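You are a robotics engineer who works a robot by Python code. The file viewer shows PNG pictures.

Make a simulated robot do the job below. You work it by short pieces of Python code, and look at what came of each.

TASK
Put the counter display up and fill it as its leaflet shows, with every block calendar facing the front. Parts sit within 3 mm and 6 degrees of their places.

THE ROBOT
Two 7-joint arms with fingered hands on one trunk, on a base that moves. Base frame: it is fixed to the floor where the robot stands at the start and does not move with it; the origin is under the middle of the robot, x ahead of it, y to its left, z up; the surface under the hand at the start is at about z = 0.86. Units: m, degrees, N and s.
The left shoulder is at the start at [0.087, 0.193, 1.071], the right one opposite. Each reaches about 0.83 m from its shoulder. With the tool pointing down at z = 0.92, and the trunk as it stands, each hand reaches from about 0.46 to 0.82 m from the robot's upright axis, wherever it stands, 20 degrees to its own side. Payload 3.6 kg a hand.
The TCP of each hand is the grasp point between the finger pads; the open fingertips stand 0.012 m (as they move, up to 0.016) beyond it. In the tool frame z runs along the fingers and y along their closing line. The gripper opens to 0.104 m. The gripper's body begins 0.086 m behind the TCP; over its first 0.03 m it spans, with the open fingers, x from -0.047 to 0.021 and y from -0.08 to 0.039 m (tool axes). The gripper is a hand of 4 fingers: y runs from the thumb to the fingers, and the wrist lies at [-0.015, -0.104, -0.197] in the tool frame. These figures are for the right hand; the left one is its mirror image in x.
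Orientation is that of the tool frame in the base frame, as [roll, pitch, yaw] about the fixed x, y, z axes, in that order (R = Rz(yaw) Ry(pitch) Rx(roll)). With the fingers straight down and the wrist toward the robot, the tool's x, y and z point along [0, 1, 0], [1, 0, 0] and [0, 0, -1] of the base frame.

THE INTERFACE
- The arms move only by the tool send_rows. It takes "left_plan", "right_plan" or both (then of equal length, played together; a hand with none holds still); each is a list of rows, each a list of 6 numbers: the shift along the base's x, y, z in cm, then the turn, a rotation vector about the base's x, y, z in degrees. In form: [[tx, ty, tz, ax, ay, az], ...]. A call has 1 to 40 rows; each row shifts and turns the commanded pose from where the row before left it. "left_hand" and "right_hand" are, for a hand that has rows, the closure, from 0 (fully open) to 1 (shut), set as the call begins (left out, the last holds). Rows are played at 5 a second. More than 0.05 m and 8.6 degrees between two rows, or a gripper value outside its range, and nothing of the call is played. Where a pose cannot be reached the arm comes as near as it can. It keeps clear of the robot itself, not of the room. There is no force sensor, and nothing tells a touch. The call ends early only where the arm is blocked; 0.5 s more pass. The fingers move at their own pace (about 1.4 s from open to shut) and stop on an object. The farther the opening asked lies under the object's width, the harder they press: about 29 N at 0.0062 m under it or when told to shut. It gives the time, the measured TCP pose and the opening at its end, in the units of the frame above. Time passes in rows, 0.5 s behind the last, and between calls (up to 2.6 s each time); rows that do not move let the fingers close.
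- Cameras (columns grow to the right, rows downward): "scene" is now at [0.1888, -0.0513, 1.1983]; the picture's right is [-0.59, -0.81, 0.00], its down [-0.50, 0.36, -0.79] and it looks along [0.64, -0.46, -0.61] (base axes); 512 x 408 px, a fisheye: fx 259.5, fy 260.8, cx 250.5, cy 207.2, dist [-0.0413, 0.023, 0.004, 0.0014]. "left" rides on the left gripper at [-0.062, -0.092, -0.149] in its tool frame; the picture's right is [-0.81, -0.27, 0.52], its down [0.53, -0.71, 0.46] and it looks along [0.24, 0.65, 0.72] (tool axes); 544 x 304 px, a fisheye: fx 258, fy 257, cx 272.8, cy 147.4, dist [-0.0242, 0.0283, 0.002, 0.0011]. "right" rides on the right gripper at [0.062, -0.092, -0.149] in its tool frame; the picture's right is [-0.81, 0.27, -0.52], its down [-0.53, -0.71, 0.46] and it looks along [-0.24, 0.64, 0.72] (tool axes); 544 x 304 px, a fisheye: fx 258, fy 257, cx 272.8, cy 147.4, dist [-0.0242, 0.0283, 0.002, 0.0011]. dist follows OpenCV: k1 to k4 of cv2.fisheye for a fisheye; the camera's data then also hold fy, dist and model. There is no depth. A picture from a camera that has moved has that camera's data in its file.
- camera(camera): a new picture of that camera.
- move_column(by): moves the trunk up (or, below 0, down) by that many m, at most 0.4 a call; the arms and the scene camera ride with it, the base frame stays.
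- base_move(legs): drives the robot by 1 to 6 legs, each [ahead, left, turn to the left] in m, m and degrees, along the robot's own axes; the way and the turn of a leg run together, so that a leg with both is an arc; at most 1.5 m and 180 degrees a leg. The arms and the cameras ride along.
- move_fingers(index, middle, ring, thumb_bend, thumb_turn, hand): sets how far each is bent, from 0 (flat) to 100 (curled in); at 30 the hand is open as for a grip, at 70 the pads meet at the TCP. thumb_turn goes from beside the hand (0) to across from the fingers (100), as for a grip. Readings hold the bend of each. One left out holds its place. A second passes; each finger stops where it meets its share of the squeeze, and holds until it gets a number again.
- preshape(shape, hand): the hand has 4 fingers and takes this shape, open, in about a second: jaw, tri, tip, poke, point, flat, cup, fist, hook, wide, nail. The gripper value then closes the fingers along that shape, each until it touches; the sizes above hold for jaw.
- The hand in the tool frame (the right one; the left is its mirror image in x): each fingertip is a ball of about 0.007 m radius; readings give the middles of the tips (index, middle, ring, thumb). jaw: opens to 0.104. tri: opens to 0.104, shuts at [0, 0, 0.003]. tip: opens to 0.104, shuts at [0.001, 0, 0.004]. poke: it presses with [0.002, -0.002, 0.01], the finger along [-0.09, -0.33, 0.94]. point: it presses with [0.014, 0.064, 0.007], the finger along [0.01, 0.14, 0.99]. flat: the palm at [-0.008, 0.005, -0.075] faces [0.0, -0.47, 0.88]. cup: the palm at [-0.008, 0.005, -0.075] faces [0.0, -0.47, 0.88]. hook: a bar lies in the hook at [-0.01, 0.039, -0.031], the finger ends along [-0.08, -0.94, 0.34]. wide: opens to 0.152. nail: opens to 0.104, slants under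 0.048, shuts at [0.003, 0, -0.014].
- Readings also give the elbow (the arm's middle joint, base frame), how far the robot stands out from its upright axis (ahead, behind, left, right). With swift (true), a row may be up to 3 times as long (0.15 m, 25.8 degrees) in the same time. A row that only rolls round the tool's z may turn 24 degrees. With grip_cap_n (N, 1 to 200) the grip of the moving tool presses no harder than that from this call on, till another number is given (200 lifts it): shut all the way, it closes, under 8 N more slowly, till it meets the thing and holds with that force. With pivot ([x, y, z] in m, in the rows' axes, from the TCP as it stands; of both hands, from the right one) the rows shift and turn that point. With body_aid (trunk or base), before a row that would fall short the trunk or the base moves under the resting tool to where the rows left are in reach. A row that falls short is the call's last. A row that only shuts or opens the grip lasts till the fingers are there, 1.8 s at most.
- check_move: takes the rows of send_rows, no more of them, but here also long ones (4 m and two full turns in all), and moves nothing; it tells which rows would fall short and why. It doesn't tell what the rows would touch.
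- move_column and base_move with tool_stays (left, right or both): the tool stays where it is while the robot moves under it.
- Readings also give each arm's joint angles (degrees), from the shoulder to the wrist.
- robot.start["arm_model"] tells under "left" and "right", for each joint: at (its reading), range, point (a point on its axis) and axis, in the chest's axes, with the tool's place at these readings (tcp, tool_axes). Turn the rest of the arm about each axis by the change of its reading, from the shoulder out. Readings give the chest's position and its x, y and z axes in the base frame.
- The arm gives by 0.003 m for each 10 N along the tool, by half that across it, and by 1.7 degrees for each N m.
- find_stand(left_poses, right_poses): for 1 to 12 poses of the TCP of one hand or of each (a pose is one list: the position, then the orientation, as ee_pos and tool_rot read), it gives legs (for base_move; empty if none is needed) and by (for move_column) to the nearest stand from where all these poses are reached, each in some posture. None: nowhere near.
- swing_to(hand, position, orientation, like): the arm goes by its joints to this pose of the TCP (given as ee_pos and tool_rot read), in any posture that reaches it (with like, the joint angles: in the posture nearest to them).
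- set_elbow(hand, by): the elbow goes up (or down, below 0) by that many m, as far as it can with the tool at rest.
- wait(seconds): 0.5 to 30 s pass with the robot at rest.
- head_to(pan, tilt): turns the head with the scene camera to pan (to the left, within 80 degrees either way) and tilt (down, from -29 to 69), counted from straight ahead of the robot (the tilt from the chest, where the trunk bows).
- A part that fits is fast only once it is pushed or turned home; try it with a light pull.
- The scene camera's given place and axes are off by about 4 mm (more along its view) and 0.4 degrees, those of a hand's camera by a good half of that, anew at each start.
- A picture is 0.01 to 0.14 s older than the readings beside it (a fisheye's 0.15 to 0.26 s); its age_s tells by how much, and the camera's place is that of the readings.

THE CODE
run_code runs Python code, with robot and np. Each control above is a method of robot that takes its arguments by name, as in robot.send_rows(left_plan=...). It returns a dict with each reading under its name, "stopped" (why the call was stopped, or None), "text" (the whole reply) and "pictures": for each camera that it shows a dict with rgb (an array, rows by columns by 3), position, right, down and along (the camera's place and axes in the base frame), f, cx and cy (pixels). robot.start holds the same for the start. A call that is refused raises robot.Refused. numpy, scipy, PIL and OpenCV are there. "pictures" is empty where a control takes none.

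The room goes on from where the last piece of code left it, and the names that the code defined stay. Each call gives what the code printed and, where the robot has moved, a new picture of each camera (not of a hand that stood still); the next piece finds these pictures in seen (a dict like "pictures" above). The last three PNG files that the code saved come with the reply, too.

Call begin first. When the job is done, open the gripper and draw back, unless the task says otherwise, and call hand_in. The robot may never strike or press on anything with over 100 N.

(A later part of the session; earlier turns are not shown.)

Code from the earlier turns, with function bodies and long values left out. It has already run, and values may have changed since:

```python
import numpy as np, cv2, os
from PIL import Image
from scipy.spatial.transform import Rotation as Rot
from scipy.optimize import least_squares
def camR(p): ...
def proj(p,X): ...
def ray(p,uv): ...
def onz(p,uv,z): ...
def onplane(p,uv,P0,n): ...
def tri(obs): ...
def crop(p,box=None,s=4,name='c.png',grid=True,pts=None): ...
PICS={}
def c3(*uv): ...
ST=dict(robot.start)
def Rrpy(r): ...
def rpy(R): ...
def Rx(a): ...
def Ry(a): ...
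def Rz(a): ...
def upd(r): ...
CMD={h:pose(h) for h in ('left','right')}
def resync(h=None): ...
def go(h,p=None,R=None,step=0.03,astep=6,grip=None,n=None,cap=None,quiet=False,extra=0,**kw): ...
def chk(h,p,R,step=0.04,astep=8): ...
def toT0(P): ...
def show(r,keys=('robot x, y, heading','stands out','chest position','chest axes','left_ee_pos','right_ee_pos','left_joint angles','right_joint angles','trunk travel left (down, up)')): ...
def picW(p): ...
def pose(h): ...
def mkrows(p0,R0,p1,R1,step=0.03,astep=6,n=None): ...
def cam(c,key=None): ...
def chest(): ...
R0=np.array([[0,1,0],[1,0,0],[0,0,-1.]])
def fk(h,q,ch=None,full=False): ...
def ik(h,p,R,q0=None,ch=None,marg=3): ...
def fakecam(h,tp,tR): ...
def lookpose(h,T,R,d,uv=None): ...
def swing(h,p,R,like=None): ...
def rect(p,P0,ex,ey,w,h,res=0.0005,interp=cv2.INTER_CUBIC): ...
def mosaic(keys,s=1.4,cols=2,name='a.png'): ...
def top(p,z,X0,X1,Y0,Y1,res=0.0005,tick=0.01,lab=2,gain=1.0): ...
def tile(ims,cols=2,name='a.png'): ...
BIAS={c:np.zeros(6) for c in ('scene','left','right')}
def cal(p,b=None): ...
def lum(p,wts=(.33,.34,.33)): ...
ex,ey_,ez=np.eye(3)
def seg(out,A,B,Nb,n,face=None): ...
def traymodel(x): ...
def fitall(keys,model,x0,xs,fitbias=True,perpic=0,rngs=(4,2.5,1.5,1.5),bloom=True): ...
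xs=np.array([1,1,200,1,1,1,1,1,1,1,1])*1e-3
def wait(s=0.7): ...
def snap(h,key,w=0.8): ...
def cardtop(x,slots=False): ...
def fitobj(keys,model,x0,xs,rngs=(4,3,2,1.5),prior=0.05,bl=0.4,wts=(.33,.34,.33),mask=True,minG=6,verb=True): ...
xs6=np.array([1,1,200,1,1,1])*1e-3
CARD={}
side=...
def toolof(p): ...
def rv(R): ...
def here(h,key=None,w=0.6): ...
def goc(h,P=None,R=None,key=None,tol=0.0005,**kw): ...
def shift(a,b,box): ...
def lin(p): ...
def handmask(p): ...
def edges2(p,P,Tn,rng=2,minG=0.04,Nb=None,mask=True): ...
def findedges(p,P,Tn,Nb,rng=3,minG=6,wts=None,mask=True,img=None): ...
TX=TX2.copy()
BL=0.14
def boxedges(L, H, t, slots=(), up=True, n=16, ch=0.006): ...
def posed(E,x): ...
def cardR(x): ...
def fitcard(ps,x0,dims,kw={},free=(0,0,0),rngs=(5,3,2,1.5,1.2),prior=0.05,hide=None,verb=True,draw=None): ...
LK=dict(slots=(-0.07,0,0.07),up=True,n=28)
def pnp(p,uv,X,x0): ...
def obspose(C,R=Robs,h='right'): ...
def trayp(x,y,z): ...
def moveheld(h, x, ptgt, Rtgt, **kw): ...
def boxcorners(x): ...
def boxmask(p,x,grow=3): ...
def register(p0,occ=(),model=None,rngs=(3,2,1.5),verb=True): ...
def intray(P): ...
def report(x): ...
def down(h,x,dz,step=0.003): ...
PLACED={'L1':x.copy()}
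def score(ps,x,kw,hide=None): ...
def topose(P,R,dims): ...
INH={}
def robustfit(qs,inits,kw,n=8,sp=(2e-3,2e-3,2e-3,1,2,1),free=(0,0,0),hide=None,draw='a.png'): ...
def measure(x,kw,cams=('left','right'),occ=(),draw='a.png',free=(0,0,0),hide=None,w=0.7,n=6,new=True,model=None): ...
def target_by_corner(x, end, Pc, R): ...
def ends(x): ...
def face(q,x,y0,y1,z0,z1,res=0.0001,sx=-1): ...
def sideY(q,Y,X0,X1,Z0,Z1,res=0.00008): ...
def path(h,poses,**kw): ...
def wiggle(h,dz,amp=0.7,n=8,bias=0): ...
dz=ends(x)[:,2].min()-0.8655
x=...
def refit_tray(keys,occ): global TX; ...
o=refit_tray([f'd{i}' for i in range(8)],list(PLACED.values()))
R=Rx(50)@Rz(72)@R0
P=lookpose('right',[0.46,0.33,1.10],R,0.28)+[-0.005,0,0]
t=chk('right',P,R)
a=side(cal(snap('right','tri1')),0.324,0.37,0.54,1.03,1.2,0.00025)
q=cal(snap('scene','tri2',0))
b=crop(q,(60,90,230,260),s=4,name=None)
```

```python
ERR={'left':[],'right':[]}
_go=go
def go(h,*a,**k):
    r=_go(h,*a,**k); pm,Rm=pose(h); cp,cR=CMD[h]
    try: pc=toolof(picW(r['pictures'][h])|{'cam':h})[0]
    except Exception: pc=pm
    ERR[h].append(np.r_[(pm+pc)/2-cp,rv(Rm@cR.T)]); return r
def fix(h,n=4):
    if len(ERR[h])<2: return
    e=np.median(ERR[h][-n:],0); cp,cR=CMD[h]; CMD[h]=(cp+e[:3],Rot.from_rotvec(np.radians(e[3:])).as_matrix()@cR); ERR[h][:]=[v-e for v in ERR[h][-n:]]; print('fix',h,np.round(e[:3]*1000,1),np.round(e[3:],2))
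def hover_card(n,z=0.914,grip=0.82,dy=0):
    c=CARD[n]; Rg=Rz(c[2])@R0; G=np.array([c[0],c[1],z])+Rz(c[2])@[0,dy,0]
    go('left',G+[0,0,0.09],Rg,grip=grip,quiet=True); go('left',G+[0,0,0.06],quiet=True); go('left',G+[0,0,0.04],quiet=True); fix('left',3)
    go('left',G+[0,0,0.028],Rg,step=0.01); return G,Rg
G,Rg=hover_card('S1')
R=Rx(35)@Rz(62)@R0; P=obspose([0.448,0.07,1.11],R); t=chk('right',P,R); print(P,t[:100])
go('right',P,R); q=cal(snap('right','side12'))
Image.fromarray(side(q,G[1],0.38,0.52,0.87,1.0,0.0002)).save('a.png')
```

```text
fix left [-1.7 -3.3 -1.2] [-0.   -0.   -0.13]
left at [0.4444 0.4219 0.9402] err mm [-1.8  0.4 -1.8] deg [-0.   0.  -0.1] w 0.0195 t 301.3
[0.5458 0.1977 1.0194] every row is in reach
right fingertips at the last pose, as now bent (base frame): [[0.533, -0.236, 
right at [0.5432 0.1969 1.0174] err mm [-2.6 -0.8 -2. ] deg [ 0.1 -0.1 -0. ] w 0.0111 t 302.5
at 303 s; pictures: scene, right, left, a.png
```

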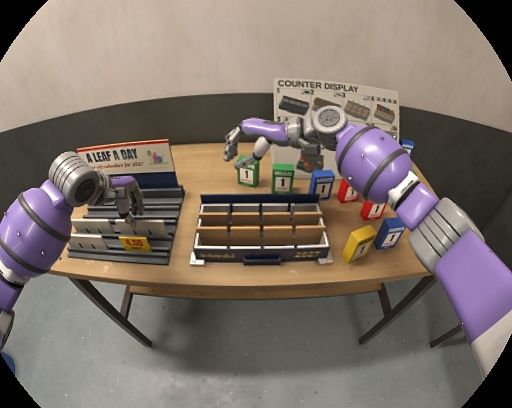

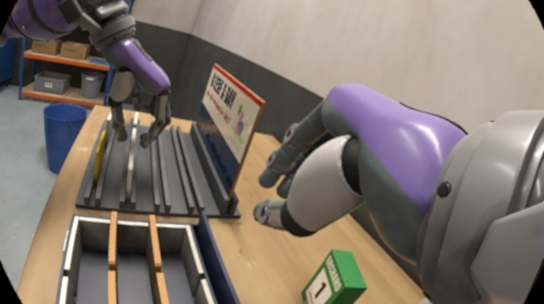

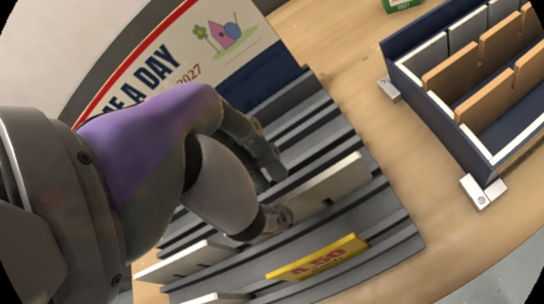

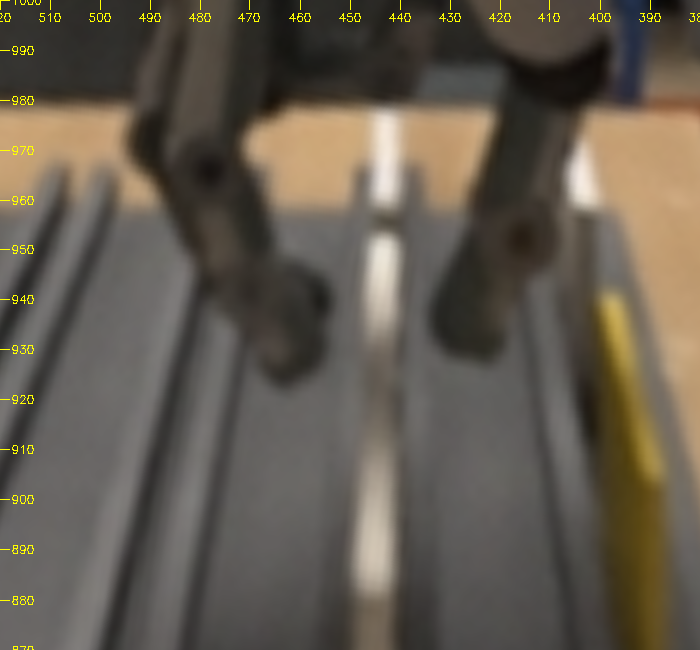

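```python
def pick_card(G,cap=20,tag='S'):
    go('left',G,step=0.01,quiet=True)
    go('left',grip=1.0,cap=cap,extra=2); print(ST['left_fingertips'])
    go('left',G+[0,0,0.025],step=0.007,quiet=True); go('left',G+[0,0,0.10],step=0.02,quiet=True)
    return snap('left',tag+'up',1.2)
p=pick_card(G,tag='S1'); q2=cal(snap('right','S1side',0))
tile([crop(p,(180,100,420,300),s=4,name=None),side(q2,G[1],0.38,0.52,0.92,1.07,0.0002)])
```

```text
left at [0.4472 0.4231 0.9115] err mm [ 1.   1.6 -2.5] deg [ 0.1 -0.1 -0.2] w 0.002 t 306.1
[[-0.0084, 0.0063, 0.0044], [0.011, 0.0069, 0.0042], [0.0251, -0.0061, -0.0629], [0.0002, -0.0089, 0.0022]]
at 310 s; pictures: scene, left, a.png
```

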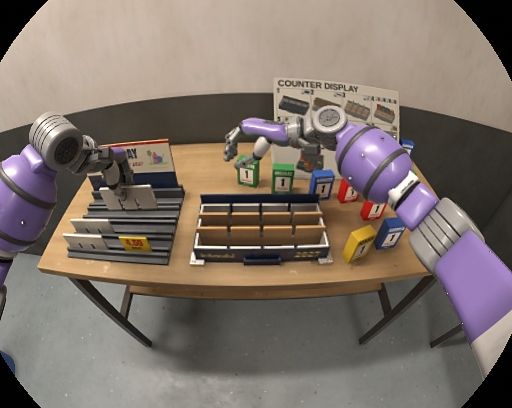

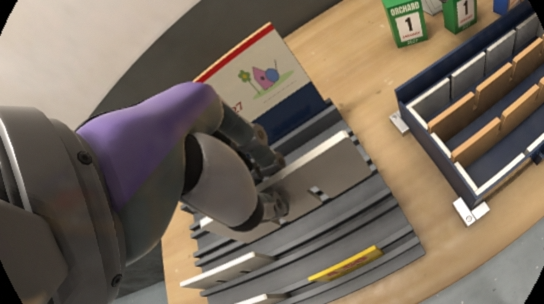

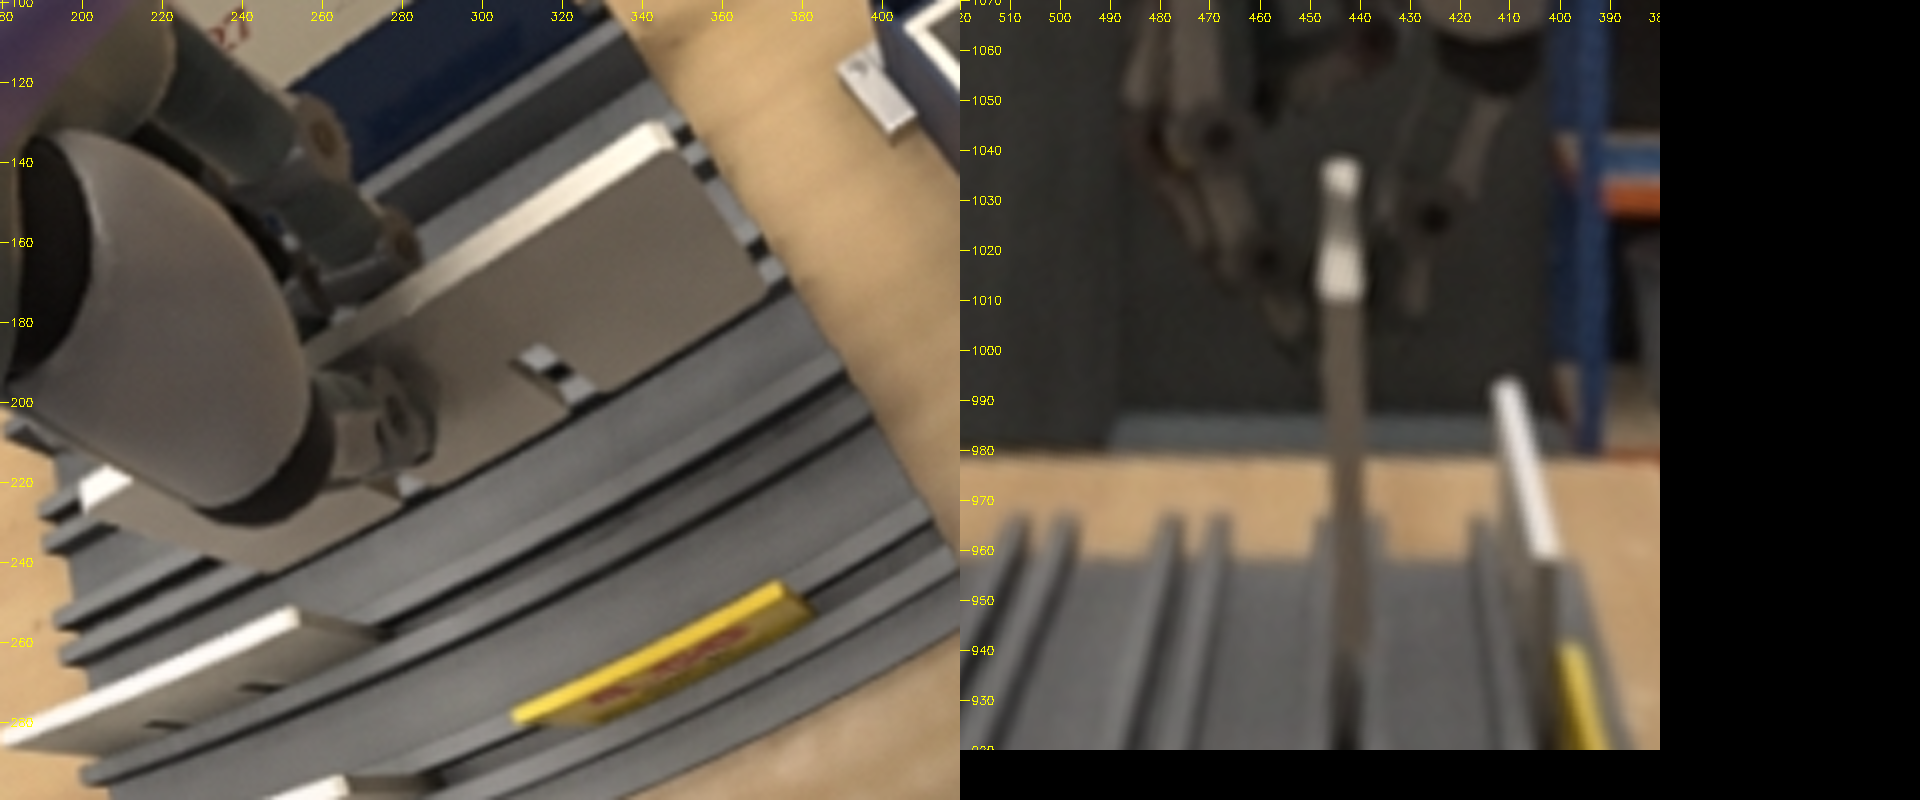

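```python
qs=[register(k,list(PLACED.values()),verb=False) for k in ('d0','d1','d2','d4','d5','d6')]
def longtop(x):
    cx,cy,yaw,zt,L,t,w=x; out=[]; ys=[-L,-0.07,0,0.07,L]
    for i in range(4):
        for s in (-1,1): seg(out,[s*t/2,ys[i]+0.008,zt],[s*t/2,ys[i+1]-0.008,zt],-s*ex,5)
    for s in (-1,1):
        seg(out,[-t*.2,s*L,zt],[t*.2,s*L,zt],-s*ey_,3)
        for y in (-.07,0,.07): seg(out,[-t*.2,y+s*w/2,zt],[t*.2,y+s*w/2,zt],s*ey_,2)
    o=np.array(out); R=Rz(yaw)
    return o[:,:3]@R.T+[cx,cy,0],o[:,3:6]@R.T,o[:,6:9]@R.T,o[:,9:12]@R.T
LT={}
for n,xx in (('L1',0.021),('L2',-0.021)):
    LT[n]=fitobj(qs,longtop,np.r_[trayp(xx,0,0)[:2],TX[2],0.9228,0.14,0.0058,0.009],np.r_[xs6,1e-3],rngs=(2,1.5),bl=BL); print(n,LT[n],intray(np.r_[LT[n][:2],0]))
SK=dict(slots=(-0.021,0.021),up=False,n=16)
q=cal(PICS['S1up']); x=robustfit([q],[np.r_[G[0],G[1],1.024,0,0,CARD['S1'][2],0.064,0.0595,0.0058]],SK,n=8,draw=None); print(x)
go('right',[0.44,-0.1,1.10],Rz(40)@R0,quiet=True)
Ro=Ry(-10)@Rz(25)@R0
P=obspose([0.30,-0.07,1.14],Ro); print(P,chk('right',P,Ro)[:100]); go('right',P,Ro)
x=moveheld('left',x,trayp(0,-0.07,1.02),Rz(TX[2]-90),step=0.025)
print(ST['left_joint angles'])
```

```text
53/0.13 45/0.25 54/0.16 52/0.16 45/0.23 57/0.15
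L1 [0.4738 0.1365 0.6125 0.9218 0.1403 0.0053 0.009 ] [[0.0206 0.0004 0.    ]]
55/0.12 56/0.13 58/0.12 58/0.12 58/0.18 57/0.14
L2 [0.4323 0.1367 0.5233 0.9222 0.1402 0.0054 0.0093] [[-0.0208  0.001   0.    ]]
44/0.10 sd [0.25 0.09 0.38] [0.22 0.13 0.16]
score 37 [ 0.4455  0.4231  1.0289 -2.2262  1.7805 -0.3457  0.064   0.0595  0.0058]
[ 0.4338 -0.0868  1.0139] every row is in reach
right fingertips at the last pose, as now bent (base frame): [[0.257, -0.366, 
right at [ 0.4323 -0.0853  1.0128] err mm [-1.4  1.6 -1.1] deg [ 0.  -0.2 -0. ] w 0.0111 t 313.5
left at [0.4518 0.0665 1.0059] err mm [-1.1  1.8  0.8] deg [ 0.   0.5 -0.4] w 0.0017 t 317.0
[87.6, 6.8, -49.0, 72.1, 74.7, -82.0, -38.8]
at 317 s; pictures: scene, right, left
```

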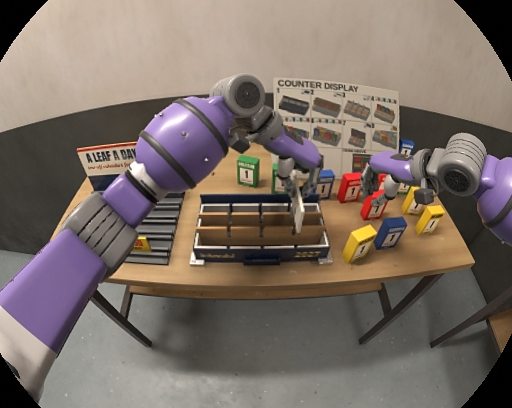

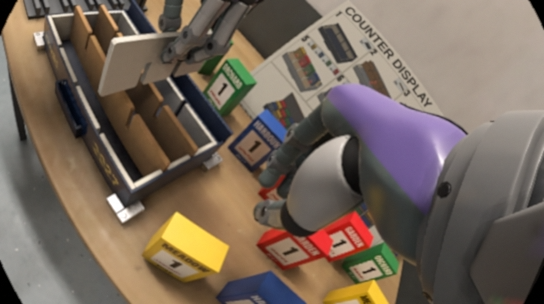

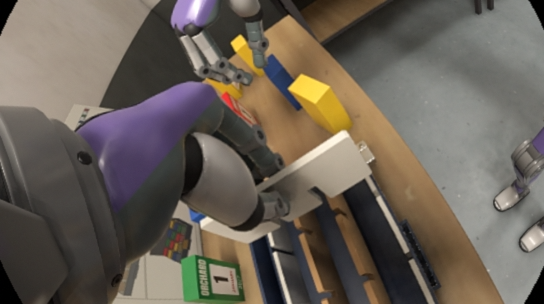

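```python
def hits(C,P,x,grow=0.0015):
    R=cardR(x); L,H,t=x[6:9]; lo=np.array([-t/2,-L,-H])-grow; hi=np.array([t/2,L,0])+grow
    o=(C-x[:3])@R; d=(P-C)@R; d=np.where(np.abs(d)<1e-9,1e-9,d)
    t1=(lo-o)/d; t2=(hi-o)/d; tn=np.minimum(t1,t2).max(1); tf=np.maximum(t1,t2).min(1)
    return (tn<tf)&(tn<1)&(tf>0)
def handhits(C,P,h):
    tp,tR=CMD[h]; out=np.zeros(len(P),bool)
    for lo,hi in [((-.02,-.035,-.05),(.02,.05,.013)),((-.04,-.075,-.2),(.04,.05,-.05))]:
        o=(C-tp)@tR; d=(P-C)@tR; d=np.where(np.abs(d)<1e-9,1e-9,d)
        t1=(np.array(lo)-o)/d; t2=(np.array(hi)-o)/d; tn=np.minimum(t1,t2).max(1); tf=np.maximum(t1,t2).min(1)
        out|=(tn<tf)&(tn<1)&(tf>0)
    return out
PLACED['L1']=np.r_[LT['L1'][:2],0.9222,0,0,LT['L1'][2],0.1403,0.0595,0.0056]
PLACED['L2']=np.r_[LT['L2'][:2],0.9222,0,0,LT['L2'][2],0.1403,0.0595,0.0056]
EXTRA={n:longtop(LT[n]) for n in LT}
def register(p0,occ=(),model=None,rngs=(3,2,1.5),verb=True,live=True):
    p0=PICS[p0] if isinstance(p0,str) else p0; lin(p0)
    b0=BIAS[p0['cam']]; z=np.zeros(6); sc=np.array([1,1,1,.1,.1,.1]); C=cal(p0)['position']
    parts=[]
    for n,m in [('tray',traymodel(TX))]+list(EXTRA.items()):
        P=m[0]; bad=np.zeros(len(P),bool)
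        for k,o in PLACED.items():
            if k!=n: bad|=hits(C,P,o,0.001)
        for o in occ: bad|=hits(C,P,o,0.003)
        if live:
            for h in ('left','right'):
                if h!=p0['cam']: bad|=handhits(C,P,h)
        parts.append([a[~bad] for a in m])
    P,T,N,F=[np.vstack([q[i] for q in parts]) for i in range(4)]
    for rng in rngs:
        p=cal(p0,b0+z*sc)
        idx,uv,n=edges2(p,P,T,rng,0.1,N)
        v=p['position']-P[idx]; v/=np.linalg.norm(v,axis=1)[:,None]; g=np.sum(v*F[idx],1)>0.3; idx,uv,n=idx[g],uv[g],n[g]
        f=lambda z: np.r_[(np.sum((proj(cal(p0,b0+z*sc),P[idx])-uv)*n,1)-BL)/0.25,z*1.0]
        s=least_squares(f,z,loss='cauchy',f_scale=max(1,rng)); z=s.x
    if verb: print(f"[{p0['cam'][0]} {len(idx)} {np.median(np.abs(s.fun[:-6]))*.37:.2f} {np.abs(z[:3]).max():.1f}]",end=' ')
    return cal(p0,b0+z*sc)
def traybox(): return np.r_[trayp(0,0,TX[3]),0,0,TX[2],0.1445,0.048,0.135]
def mkhide(holder):
    def hide(p,P):
        C=p['position']; bad=np.zeros(len(P),bool)
        for k,o in PLACED.items(): bad|=hits(C,P,o,0.0005)
        # tray walls with liners
        for cx,cy,L,t,zt in [(-0.064,0,0.1445,0.007,0.9085),(0.063,0,0.1445,0.005,0.9085),(0,0.1408,0.0035,0.135,0.9085),(0,-0.1408,0.0035,0.135,0.9085)]:
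            bad|=hits(C,P,np.r_[trayp(cx,cy,zt),0,0,TX[2],L,0.048,t],0.0005)
        if p['cam']!=holder: bad|=handhits(C,P,holder)
        return bad
    return hide
HL=mkhide('left')
q=cal(PICS['S1up']); C=camR(q); xs1=robustfit([q],[np.r_[G[0],G[1],1.024,0,0,CARD['S1'][2],0.064,0.0595,0.0058]],SK,n=4,draw=None)
INH['left']=(C.T@(xs1[:3]-q['position']),C.T@cardR(xs1))
x=measure(x,SK,cams=('left','right','scene'),hide=HL,n=10,free=(1,1,1))
```

```text
44/0.10 sd [0.25 0.09 0.38] [0.22 0.13 0.16]
score 37 [l 77 0.14 1.4] [r 185 0.13 1.3] [s 228 0.31 0.7] 45/0.11 36/0.16 37/0.32 sd [0.17 0.08 0.11] [0.13 0.09 0.09]
score 91 bottom [-69.6 -67.5 961.2] [ 58.2 -66.6 961.4] top [ -69.7  -67.5 1020.5] [  58.1  -66.6 1020.7] ang [  0.08   0.06 -89.59] dims [63.9 59.3  5.9]
at 318 s; pictures: scene, a.png
```

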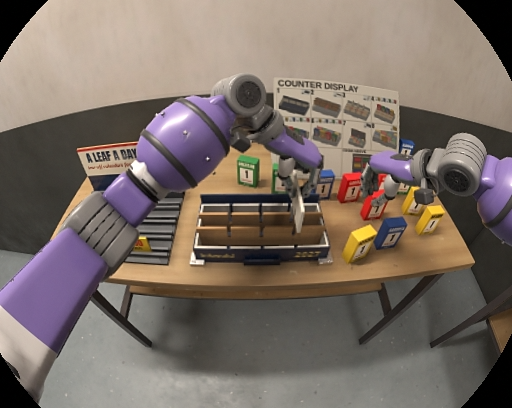

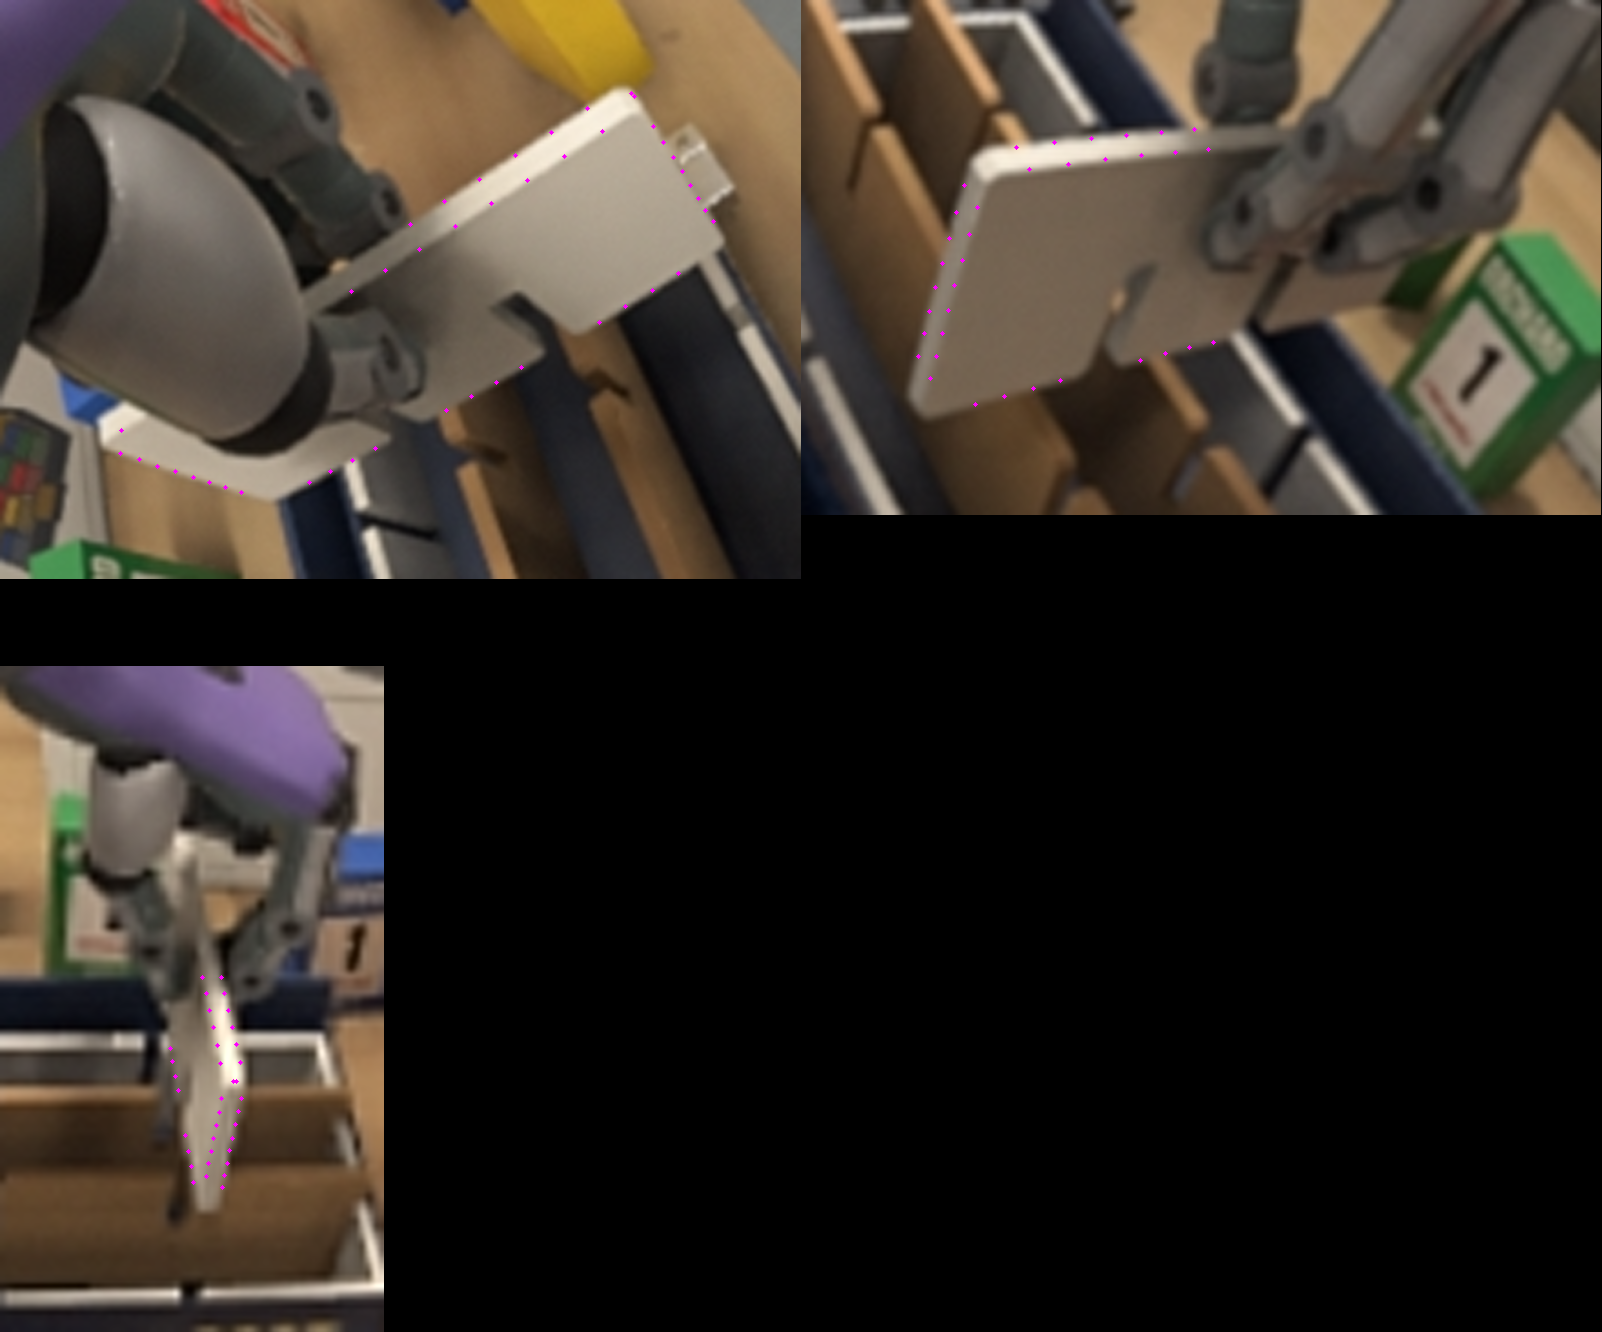

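```python
x[6:]=[0.0639,0.0595,0.0058]
C3=('left','right','scene')
def align(x,kw,tx,ty,zb,yaw,tol=0.0004,maxit=4,hide=HL,cams=C3,h='left',gain=1.0,step=0.012,draw=None,atol=0.6):
    for it in range(maxit):
        x=moveheld(h,x,trayp(tx,ty,zb+x[7]),Rz(TX[2]+yaw),step=step,astep=3,quiet=True)
        x=measure(x,kw,cams=cams,hide=hide,n=4,draw=draw,w=0.6); b=ends(x)
        d=np.array([np.cos(np.radians(yaw)),np.sin(np.radians(yaw))]); e=b[:,:2]-[tx,ty]
        ok=np.abs(e@d).max()<tol and abs((e@[-d[1],d[0]]).mean())<tol and abs(x[3])<atol and abs(x[4])<1
        if ok: break
    return x,ok
x,ok=align(x,SK,0,-0.0697,0.927,-90,tol=0.0007); print(ok)
if ok: x,ok=align(x,SK,0,-0.0697,0.9115,-90,step=0.004,draw='a.png'); print(ok)
```

```text
[l 58 0.13 0.9] [r 191 0.13 1.3] [s 207 0.31 0.4] 46/0.14 38/0.32 37/0.24 sd [0.1  0.06 0.1 ] [0.13 0.09 0.07]
score 86 bottom [-64.  -70.1 926. ] [ 63.8 -69.9 926.8] top [-64.4 -70.1 985.5] [ 63.4 -69.8 986.3] ang [  0.37  -0.1  -89.89] dims [63.9 59.5  5.8]
True
[l 75 0.16 0.3] [r 173 0.13 1.2] [s 190 0.33 0.6] 47/0.17 27/0.40 31/0.24 sd [0.13 0.07 0.11] [0.14 0.09 0.07]
score 73 bottom [-63.4 -69.8 910.1] [ 64.4 -69.8 911.2] top [-63.9 -70.1 969.6] [ 63.9 -70.2 970.7] ang [  0.46   0.35 -90.01] dims [63.9 59.5  5.8]
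[l 71 0.13 1.9] [r 171 0.12 1.2] [s 192 0.34 0.6] 47/0.14 31/0.24 32/0.25 sd [0.08 0.06 0.1 ] [0.12 0.09 0.07]
score 79 bottom [-63.7 -70.2 911.8] [ 64.1 -70.5 911.6] top [-63.6 -70.2 971.3] [ 64.2 -70.5 971.1] ang [ -0.11   0.01 -90.14] dims [63.9 59.5  5.8]
[l 72 0.14 1.7] [r 171 0.13 1.1] [s 190 0.35 0.6] 47/0.12 30/0.28 31/0.26 sd [0.09 0.06 0.1 ] [0.12 0.09 0.07]
score 78 bottom [-63.7 -69.2 911.8] [ 64.1 -69.4 911.5] top [-63.6 -69.1 971.3] [ 64.2 -69.3 971. ] ang [ -0.14  -0.1  -90.07] dims [63.9 59.5  5.8]
[l 68 0.20 1.9] [r 168 0.13 1.2] [s 189 0.34 0.6] 47/0.16 35/0.37 32/0.35 sd [0.08 0.08 0.14] [0.17 0.11 0.08]
score 80 bottom [-64.3 -70.8 911.1] [ 63.5 -69.3 910.8] top [-64.2 -70.8 970.6] [ 63.6 -69.3 970.3] ang [ -0.12   0.04 -89.31] dims [63.9 59.5  5.8]
False
at 324 s; pictures: scene, left, a.png
```

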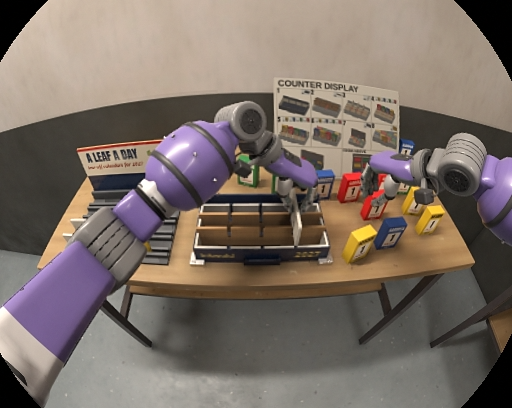

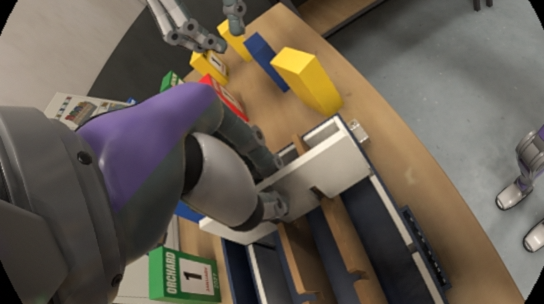

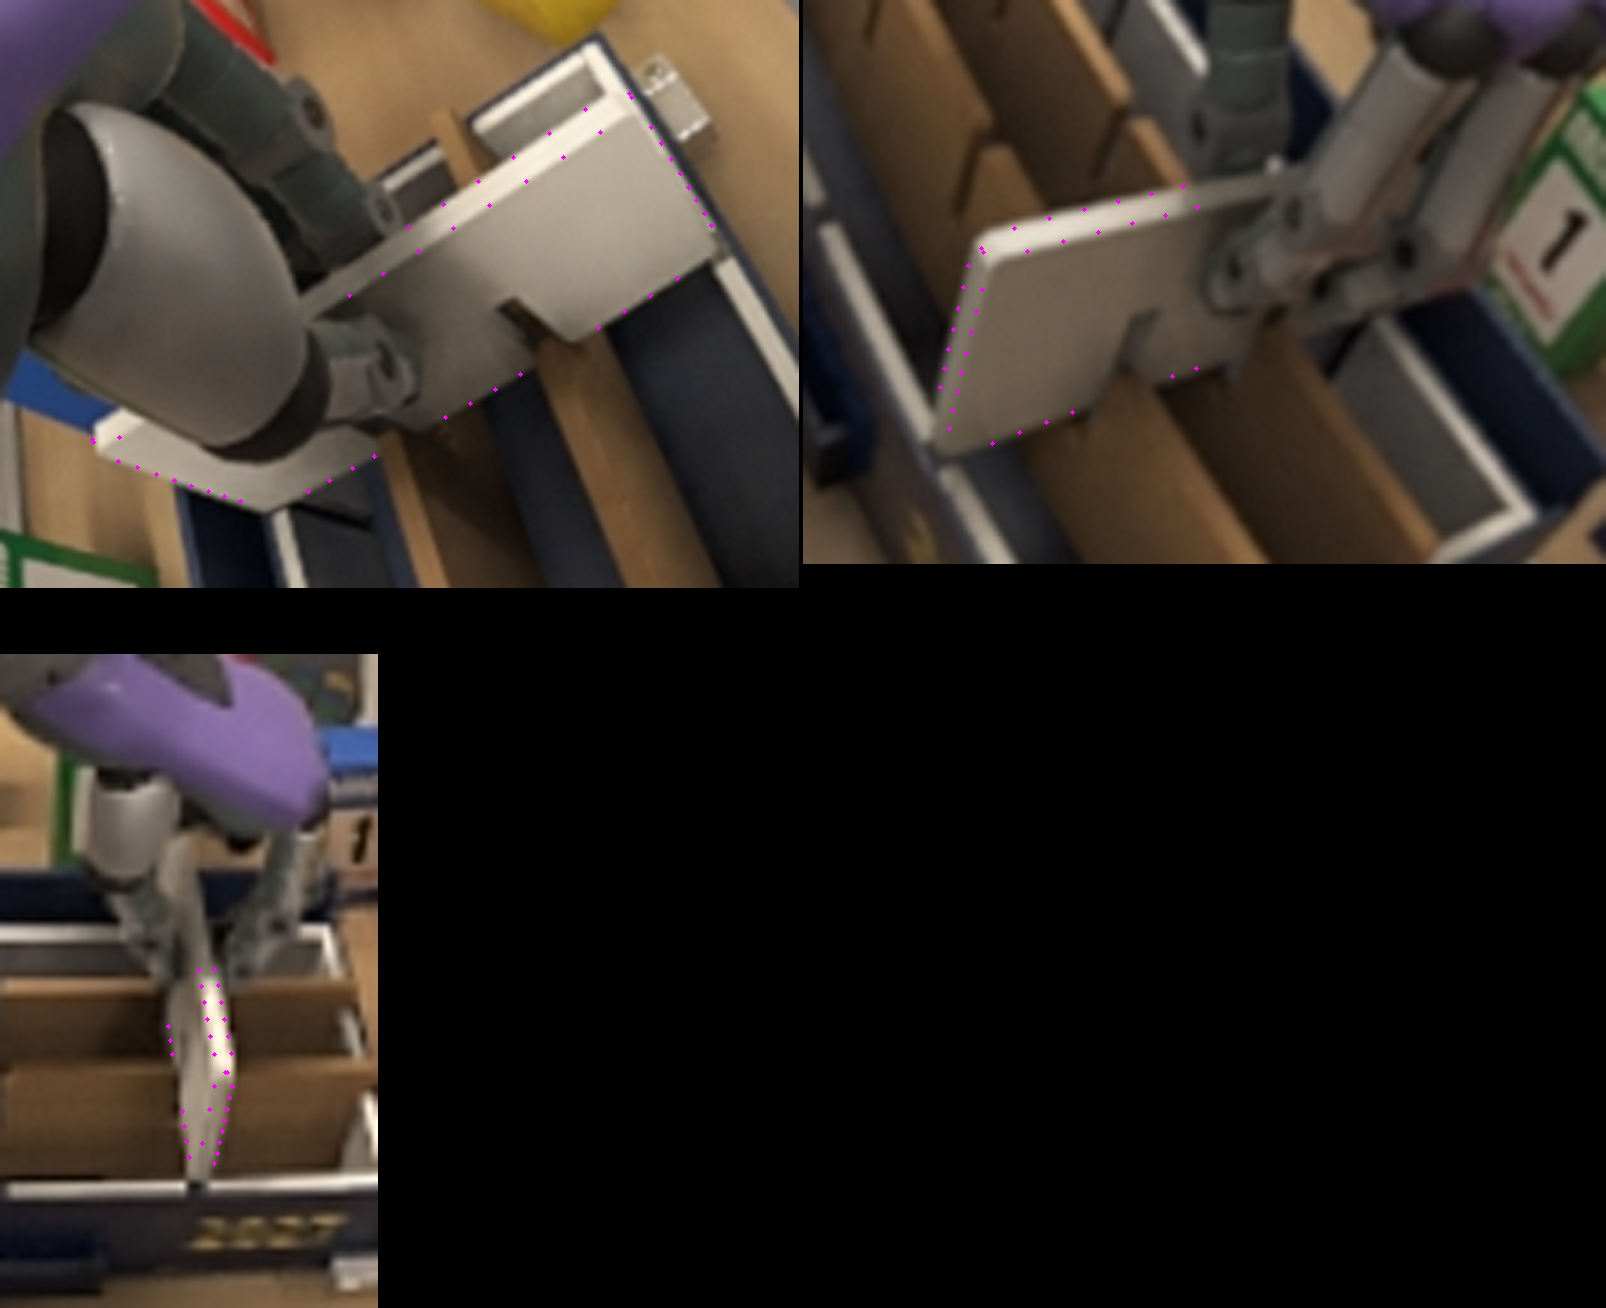

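```python
go('left',CMD['left'][0]+[0.0002,0,-0.002],quiet=True)
wiggle('left',0.009,0.5,6,0); x[2]-=0.011; x=measure(x,SK,cams=C3,hide=HL,n=8)
```

```text
[l 67 0.14 1.1] [r 163 0.18 0.7] [s 188 0.27 0.7] 45/0.15 29/0.47 34/0.30 sd [0.09 0.07 0.11] [0.13 0.1  0.07]
score 75 bottom [-64.1 -72.7 908.8] [ 63.6 -67.9 910.6] top [-64.9 -73.9 968.3] [ 62.8 -69.1 970.1] ang [  0.8    1.12 -87.8 ] dims [63.9 59.5  5.8]
at 327 s; pictures: scene, a.png
```

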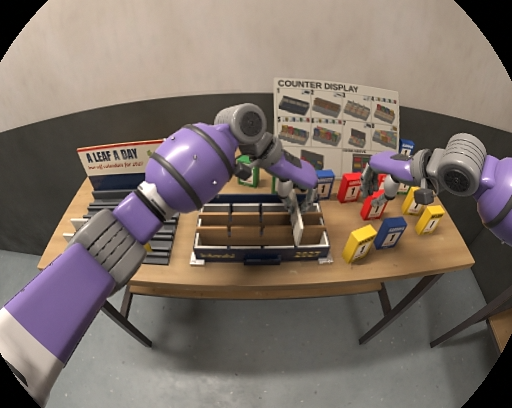

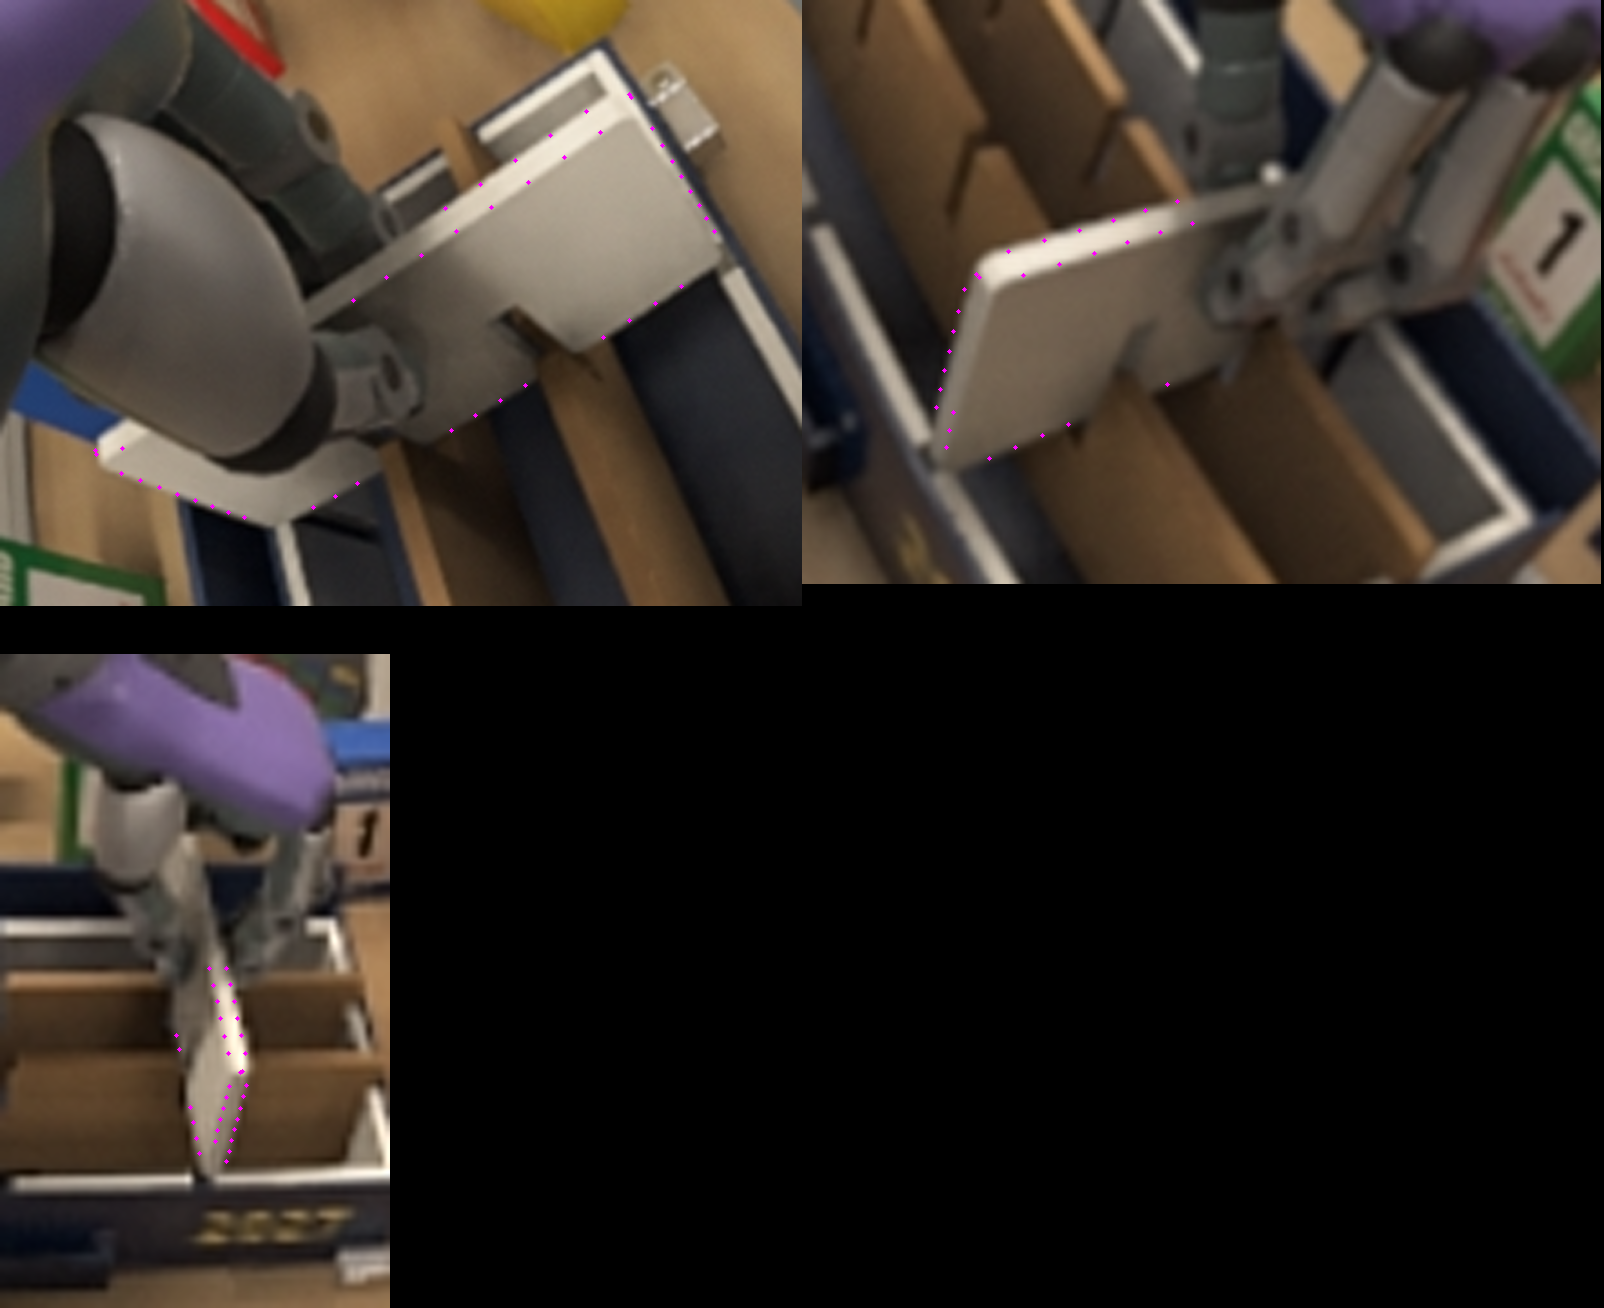

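```python
print(pose('left')[0],CMD['left'][0],ST['left_fingertips'],ST['left_gripper_width'])
go('left',CMD['left'][0]+[0,0,0.012],step=0.004); x[2]+=0.006
x=measure(x,SK,cams=C3,hide=HL,n=8,draw=None)
for i in range(2): x=measure(x,SK,cams=C3,hide=HL,n=2,draw=None,w=2); print(ST['left_fingertips'])
```

```text
[0.457  0.0631 0.9529] [0.4585 0.0629 0.9455] [[-0.0078, 0.0078, 0.0043], [0.0082, 0.0067, 0.0033], [0.0254, -0.0035, -0.0659], [0.0012, -0.0088, 0.0019]] 0.0021
left at [0.4577 0.0654 0.9556] err mm [-0.8  2.5 -1.9] deg [-0.2 -0.1 -0.1] w 0.002 t 327.6
[l 69 0.21 1.4] [r 169 0.18 1.0] [s 188 0.39 0.7] 46/0.13 34/0.26 36/0.26 sd [0.17 0.07 0.11] [0.13 0.1  0.08]
score 82 bottom [-62.8 -71.6 909.7] [ 64.9 -67.3 913.5] top [-64.6 -72.2 969.1] [ 63.1 -67.8 973. ] ang [  1.73   0.43 -88.03] dims [63.9 59.5  5.8]
[l 72 0.15 0.7] [r 171 0.14 0.5] [s 193 0.33 0.6] 46/0.14 36/0.31 36/0.24 sd [0.13 0.07 0.1 ] [0.12 0.09 0.07]
score 85 bottom [-63.  -71.  910.2] [ 64.7 -67.2 913.4] top [-64.5 -71.8 969.7] [ 63.2 -68.  972.8] ang [  1.41   0.7  -88.29] dims [63.9 59.5  5.8]
[[-0.0078, 0.0078, 0.0043], [0.0082, 0.0067, 0.0033], [0.0254, -0.0035, -0.0659], [0.0007, -0.0078, 0.0015]]
[l 70 0.15 0.6] [r 171 0.15 0.5] [s 194 0.35 0.6] 46/0.13 37/0.29 36/0.26 sd [0.14 0.07 0.1 ] [0.12 0.09 0.07]
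score 84 bottom [-63.  -71.1 910.1] [ 64.7 -67.2 913.3] top [-64.4 -71.8 969.6] [ 63.3 -68.  972.8] ang [  1.42   0.69 -88.28] dims [63.9 59.5  5.8]
[[-0.0078, 0.0078, 0.0043], [0.0082, 0.0067, 0.0033], [0.0254, -0.0035, -0.0659], [0.0007, -0.0078, 0.0015]]
at 332 s; pictures: scene, left
```

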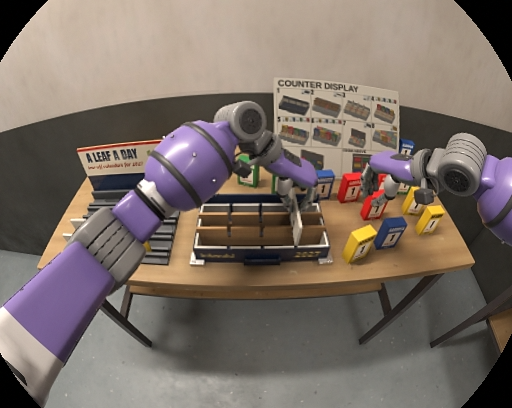

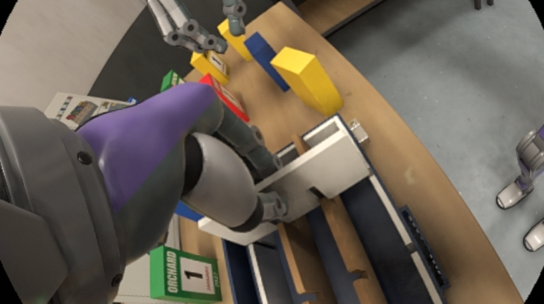

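```python
x,ok=align(x,SK,0,-0.0699,0.9115,-90,step=0.004,tol=0.0005); print(ok)
if ok:
    x=down('left',x,0.006,0.002); x=measure(x,SK,cams=C3,hide=HL,n=6,draw=None,w=0.5)
```

```text
[l 73 0.14 1.1] [r 175 0.17 0.6] [s 199 0.32 0.6] 47/0.13 37/0.18 35/0.19 sd [0.07 0.06 0.09] [0.11 0.1  0.06]
score 95 bottom [-63.8 -69.4 912.8] [ 64.  -69.7 911.6] top [-63.3 -69.9 972.3] [ 64.5 -70.3 971.1] ang [ -0.55   0.53 -90.16] dims [63.9 59.5  5.8]
[l 70 0.15 1.1] [r 173 0.15 0.5] [s 193 0.32 0.7] 47/0.14 35/0.20 34/0.24 sd [0.08 0.06 0.09] [0.12 0.1  0.06]
score 93 bottom [-64.  -69.9 910.9] [ 63.8 -70.  910.7] top [-63.9 -69.9 970.4] [ 63.9 -70.  970.2] ang [ -0.09  -0.02 -90.05] dims [63.9 59.5  5.8]
True
left at [0.4575 0.0641 0.9491] err mm [-0.7  1.4 -1.5] deg [-0.1  0.3 -0.1] w 0.0027 t 335.6
[l 71 0.19 2.3] [r 171 0.15 0.6] [s 193 0.33 0.7] 45/0.14 35/0.26 32/0.16 sd [0.08 0.06 0.09] [0.12 0.1  0.06]
score 85 bottom [-63.6 -71.  905.4] [ 64.2 -70.8 904.9] top [-63.4 -71.1 964.9] [ 64.4 -70.9 964.4] ang [ -0.21   0.11 -89.94] dims [63.9 59.5  5.8]
at 336 s; pictures: scene, left
```

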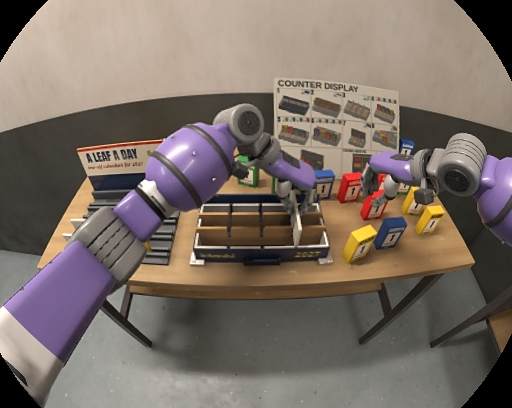

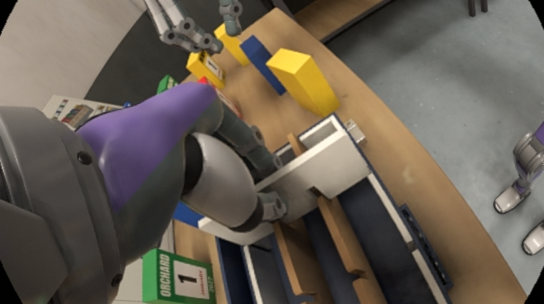

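```python
x=moveheld('left',x,trayp(0,-0.0697,0.897+x[7]),Rz(TX[2]-90),step=0.003,quiet=True); x=measure(x,SK,cams=C3,hide=HL,n=4,draw=None,w=0.5)
x=moveheld('left',x,trayp(0,-0.0695,0.8905+x[7]),Rz(TX[2]-90),step=0.002,quiet=True); x=measure(x,SK,cams=C3,hide=HL,n=4,draw=None,w=0.5)
if x[2]<0.952:
    go('left',grip=0.89,extra=3); INH.clear(); x[2]=0.9225
    x=measure(x,SK,cams=C3,hide=HL,n=6)
```

```text
[l 72 0.20 1.6] [r 154 0.16 0.7] [s 193 0.33 0.6] 42/0.13 33/0.19 30/0.24 sd [0.07 0.06 0.1 ] [0.12 0.1  0.07]
score 81 bottom [-64.5 -69.7 896.7] [ 63.3 -69.9 896.6] top [-64.5 -69.6 956.2] [ 63.3 -69.9 956.1] ang [ -0.07  -0.08 -90.11] dims [63.9 59.5  5.8]
[l 74 0.25 2.3] [r 152 0.15 0.6] [s 192 0.35 0.6] 40/0.13 28/0.29 29/0.34 sd [0.1  0.06 0.1 ] [0.14 0.1  0.07]
score 68 bottom [-63.6 -69.7 889.8] [ 64.2 -70.2 890.6] top [-63.9 -69.3 949.3] [ 63.9 -69.8 950.1] ang [  0.35  -0.38 -90.19] dims [63.9 59.5  5.8]
left at [0.4569 0.0651 0.9344] err mm [-1.4  0.9 -2. ] deg [-0.1 -0.  -0.3] w 0.0122 t 340.7
[l 83 0.22 2.1] [r 156 0.16 0.6] [s 191 0.35 0.6] 28/0.15 16/0.07 16/0.26 sd [0.1  0.13 0.17] [0.22 0.16 0.17]
score 47 bottom [-64.6 -70.8 863.1] [ 63.2 -70.9 862.6] top [-64.4 -70.1 922.6] [ 63.4 -70.2 922.1] ang [ -0.21  -0.71 -90.03] dims [63.9 59.5  5.8]
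at 341 s; pictures: scene, left, a.png
```

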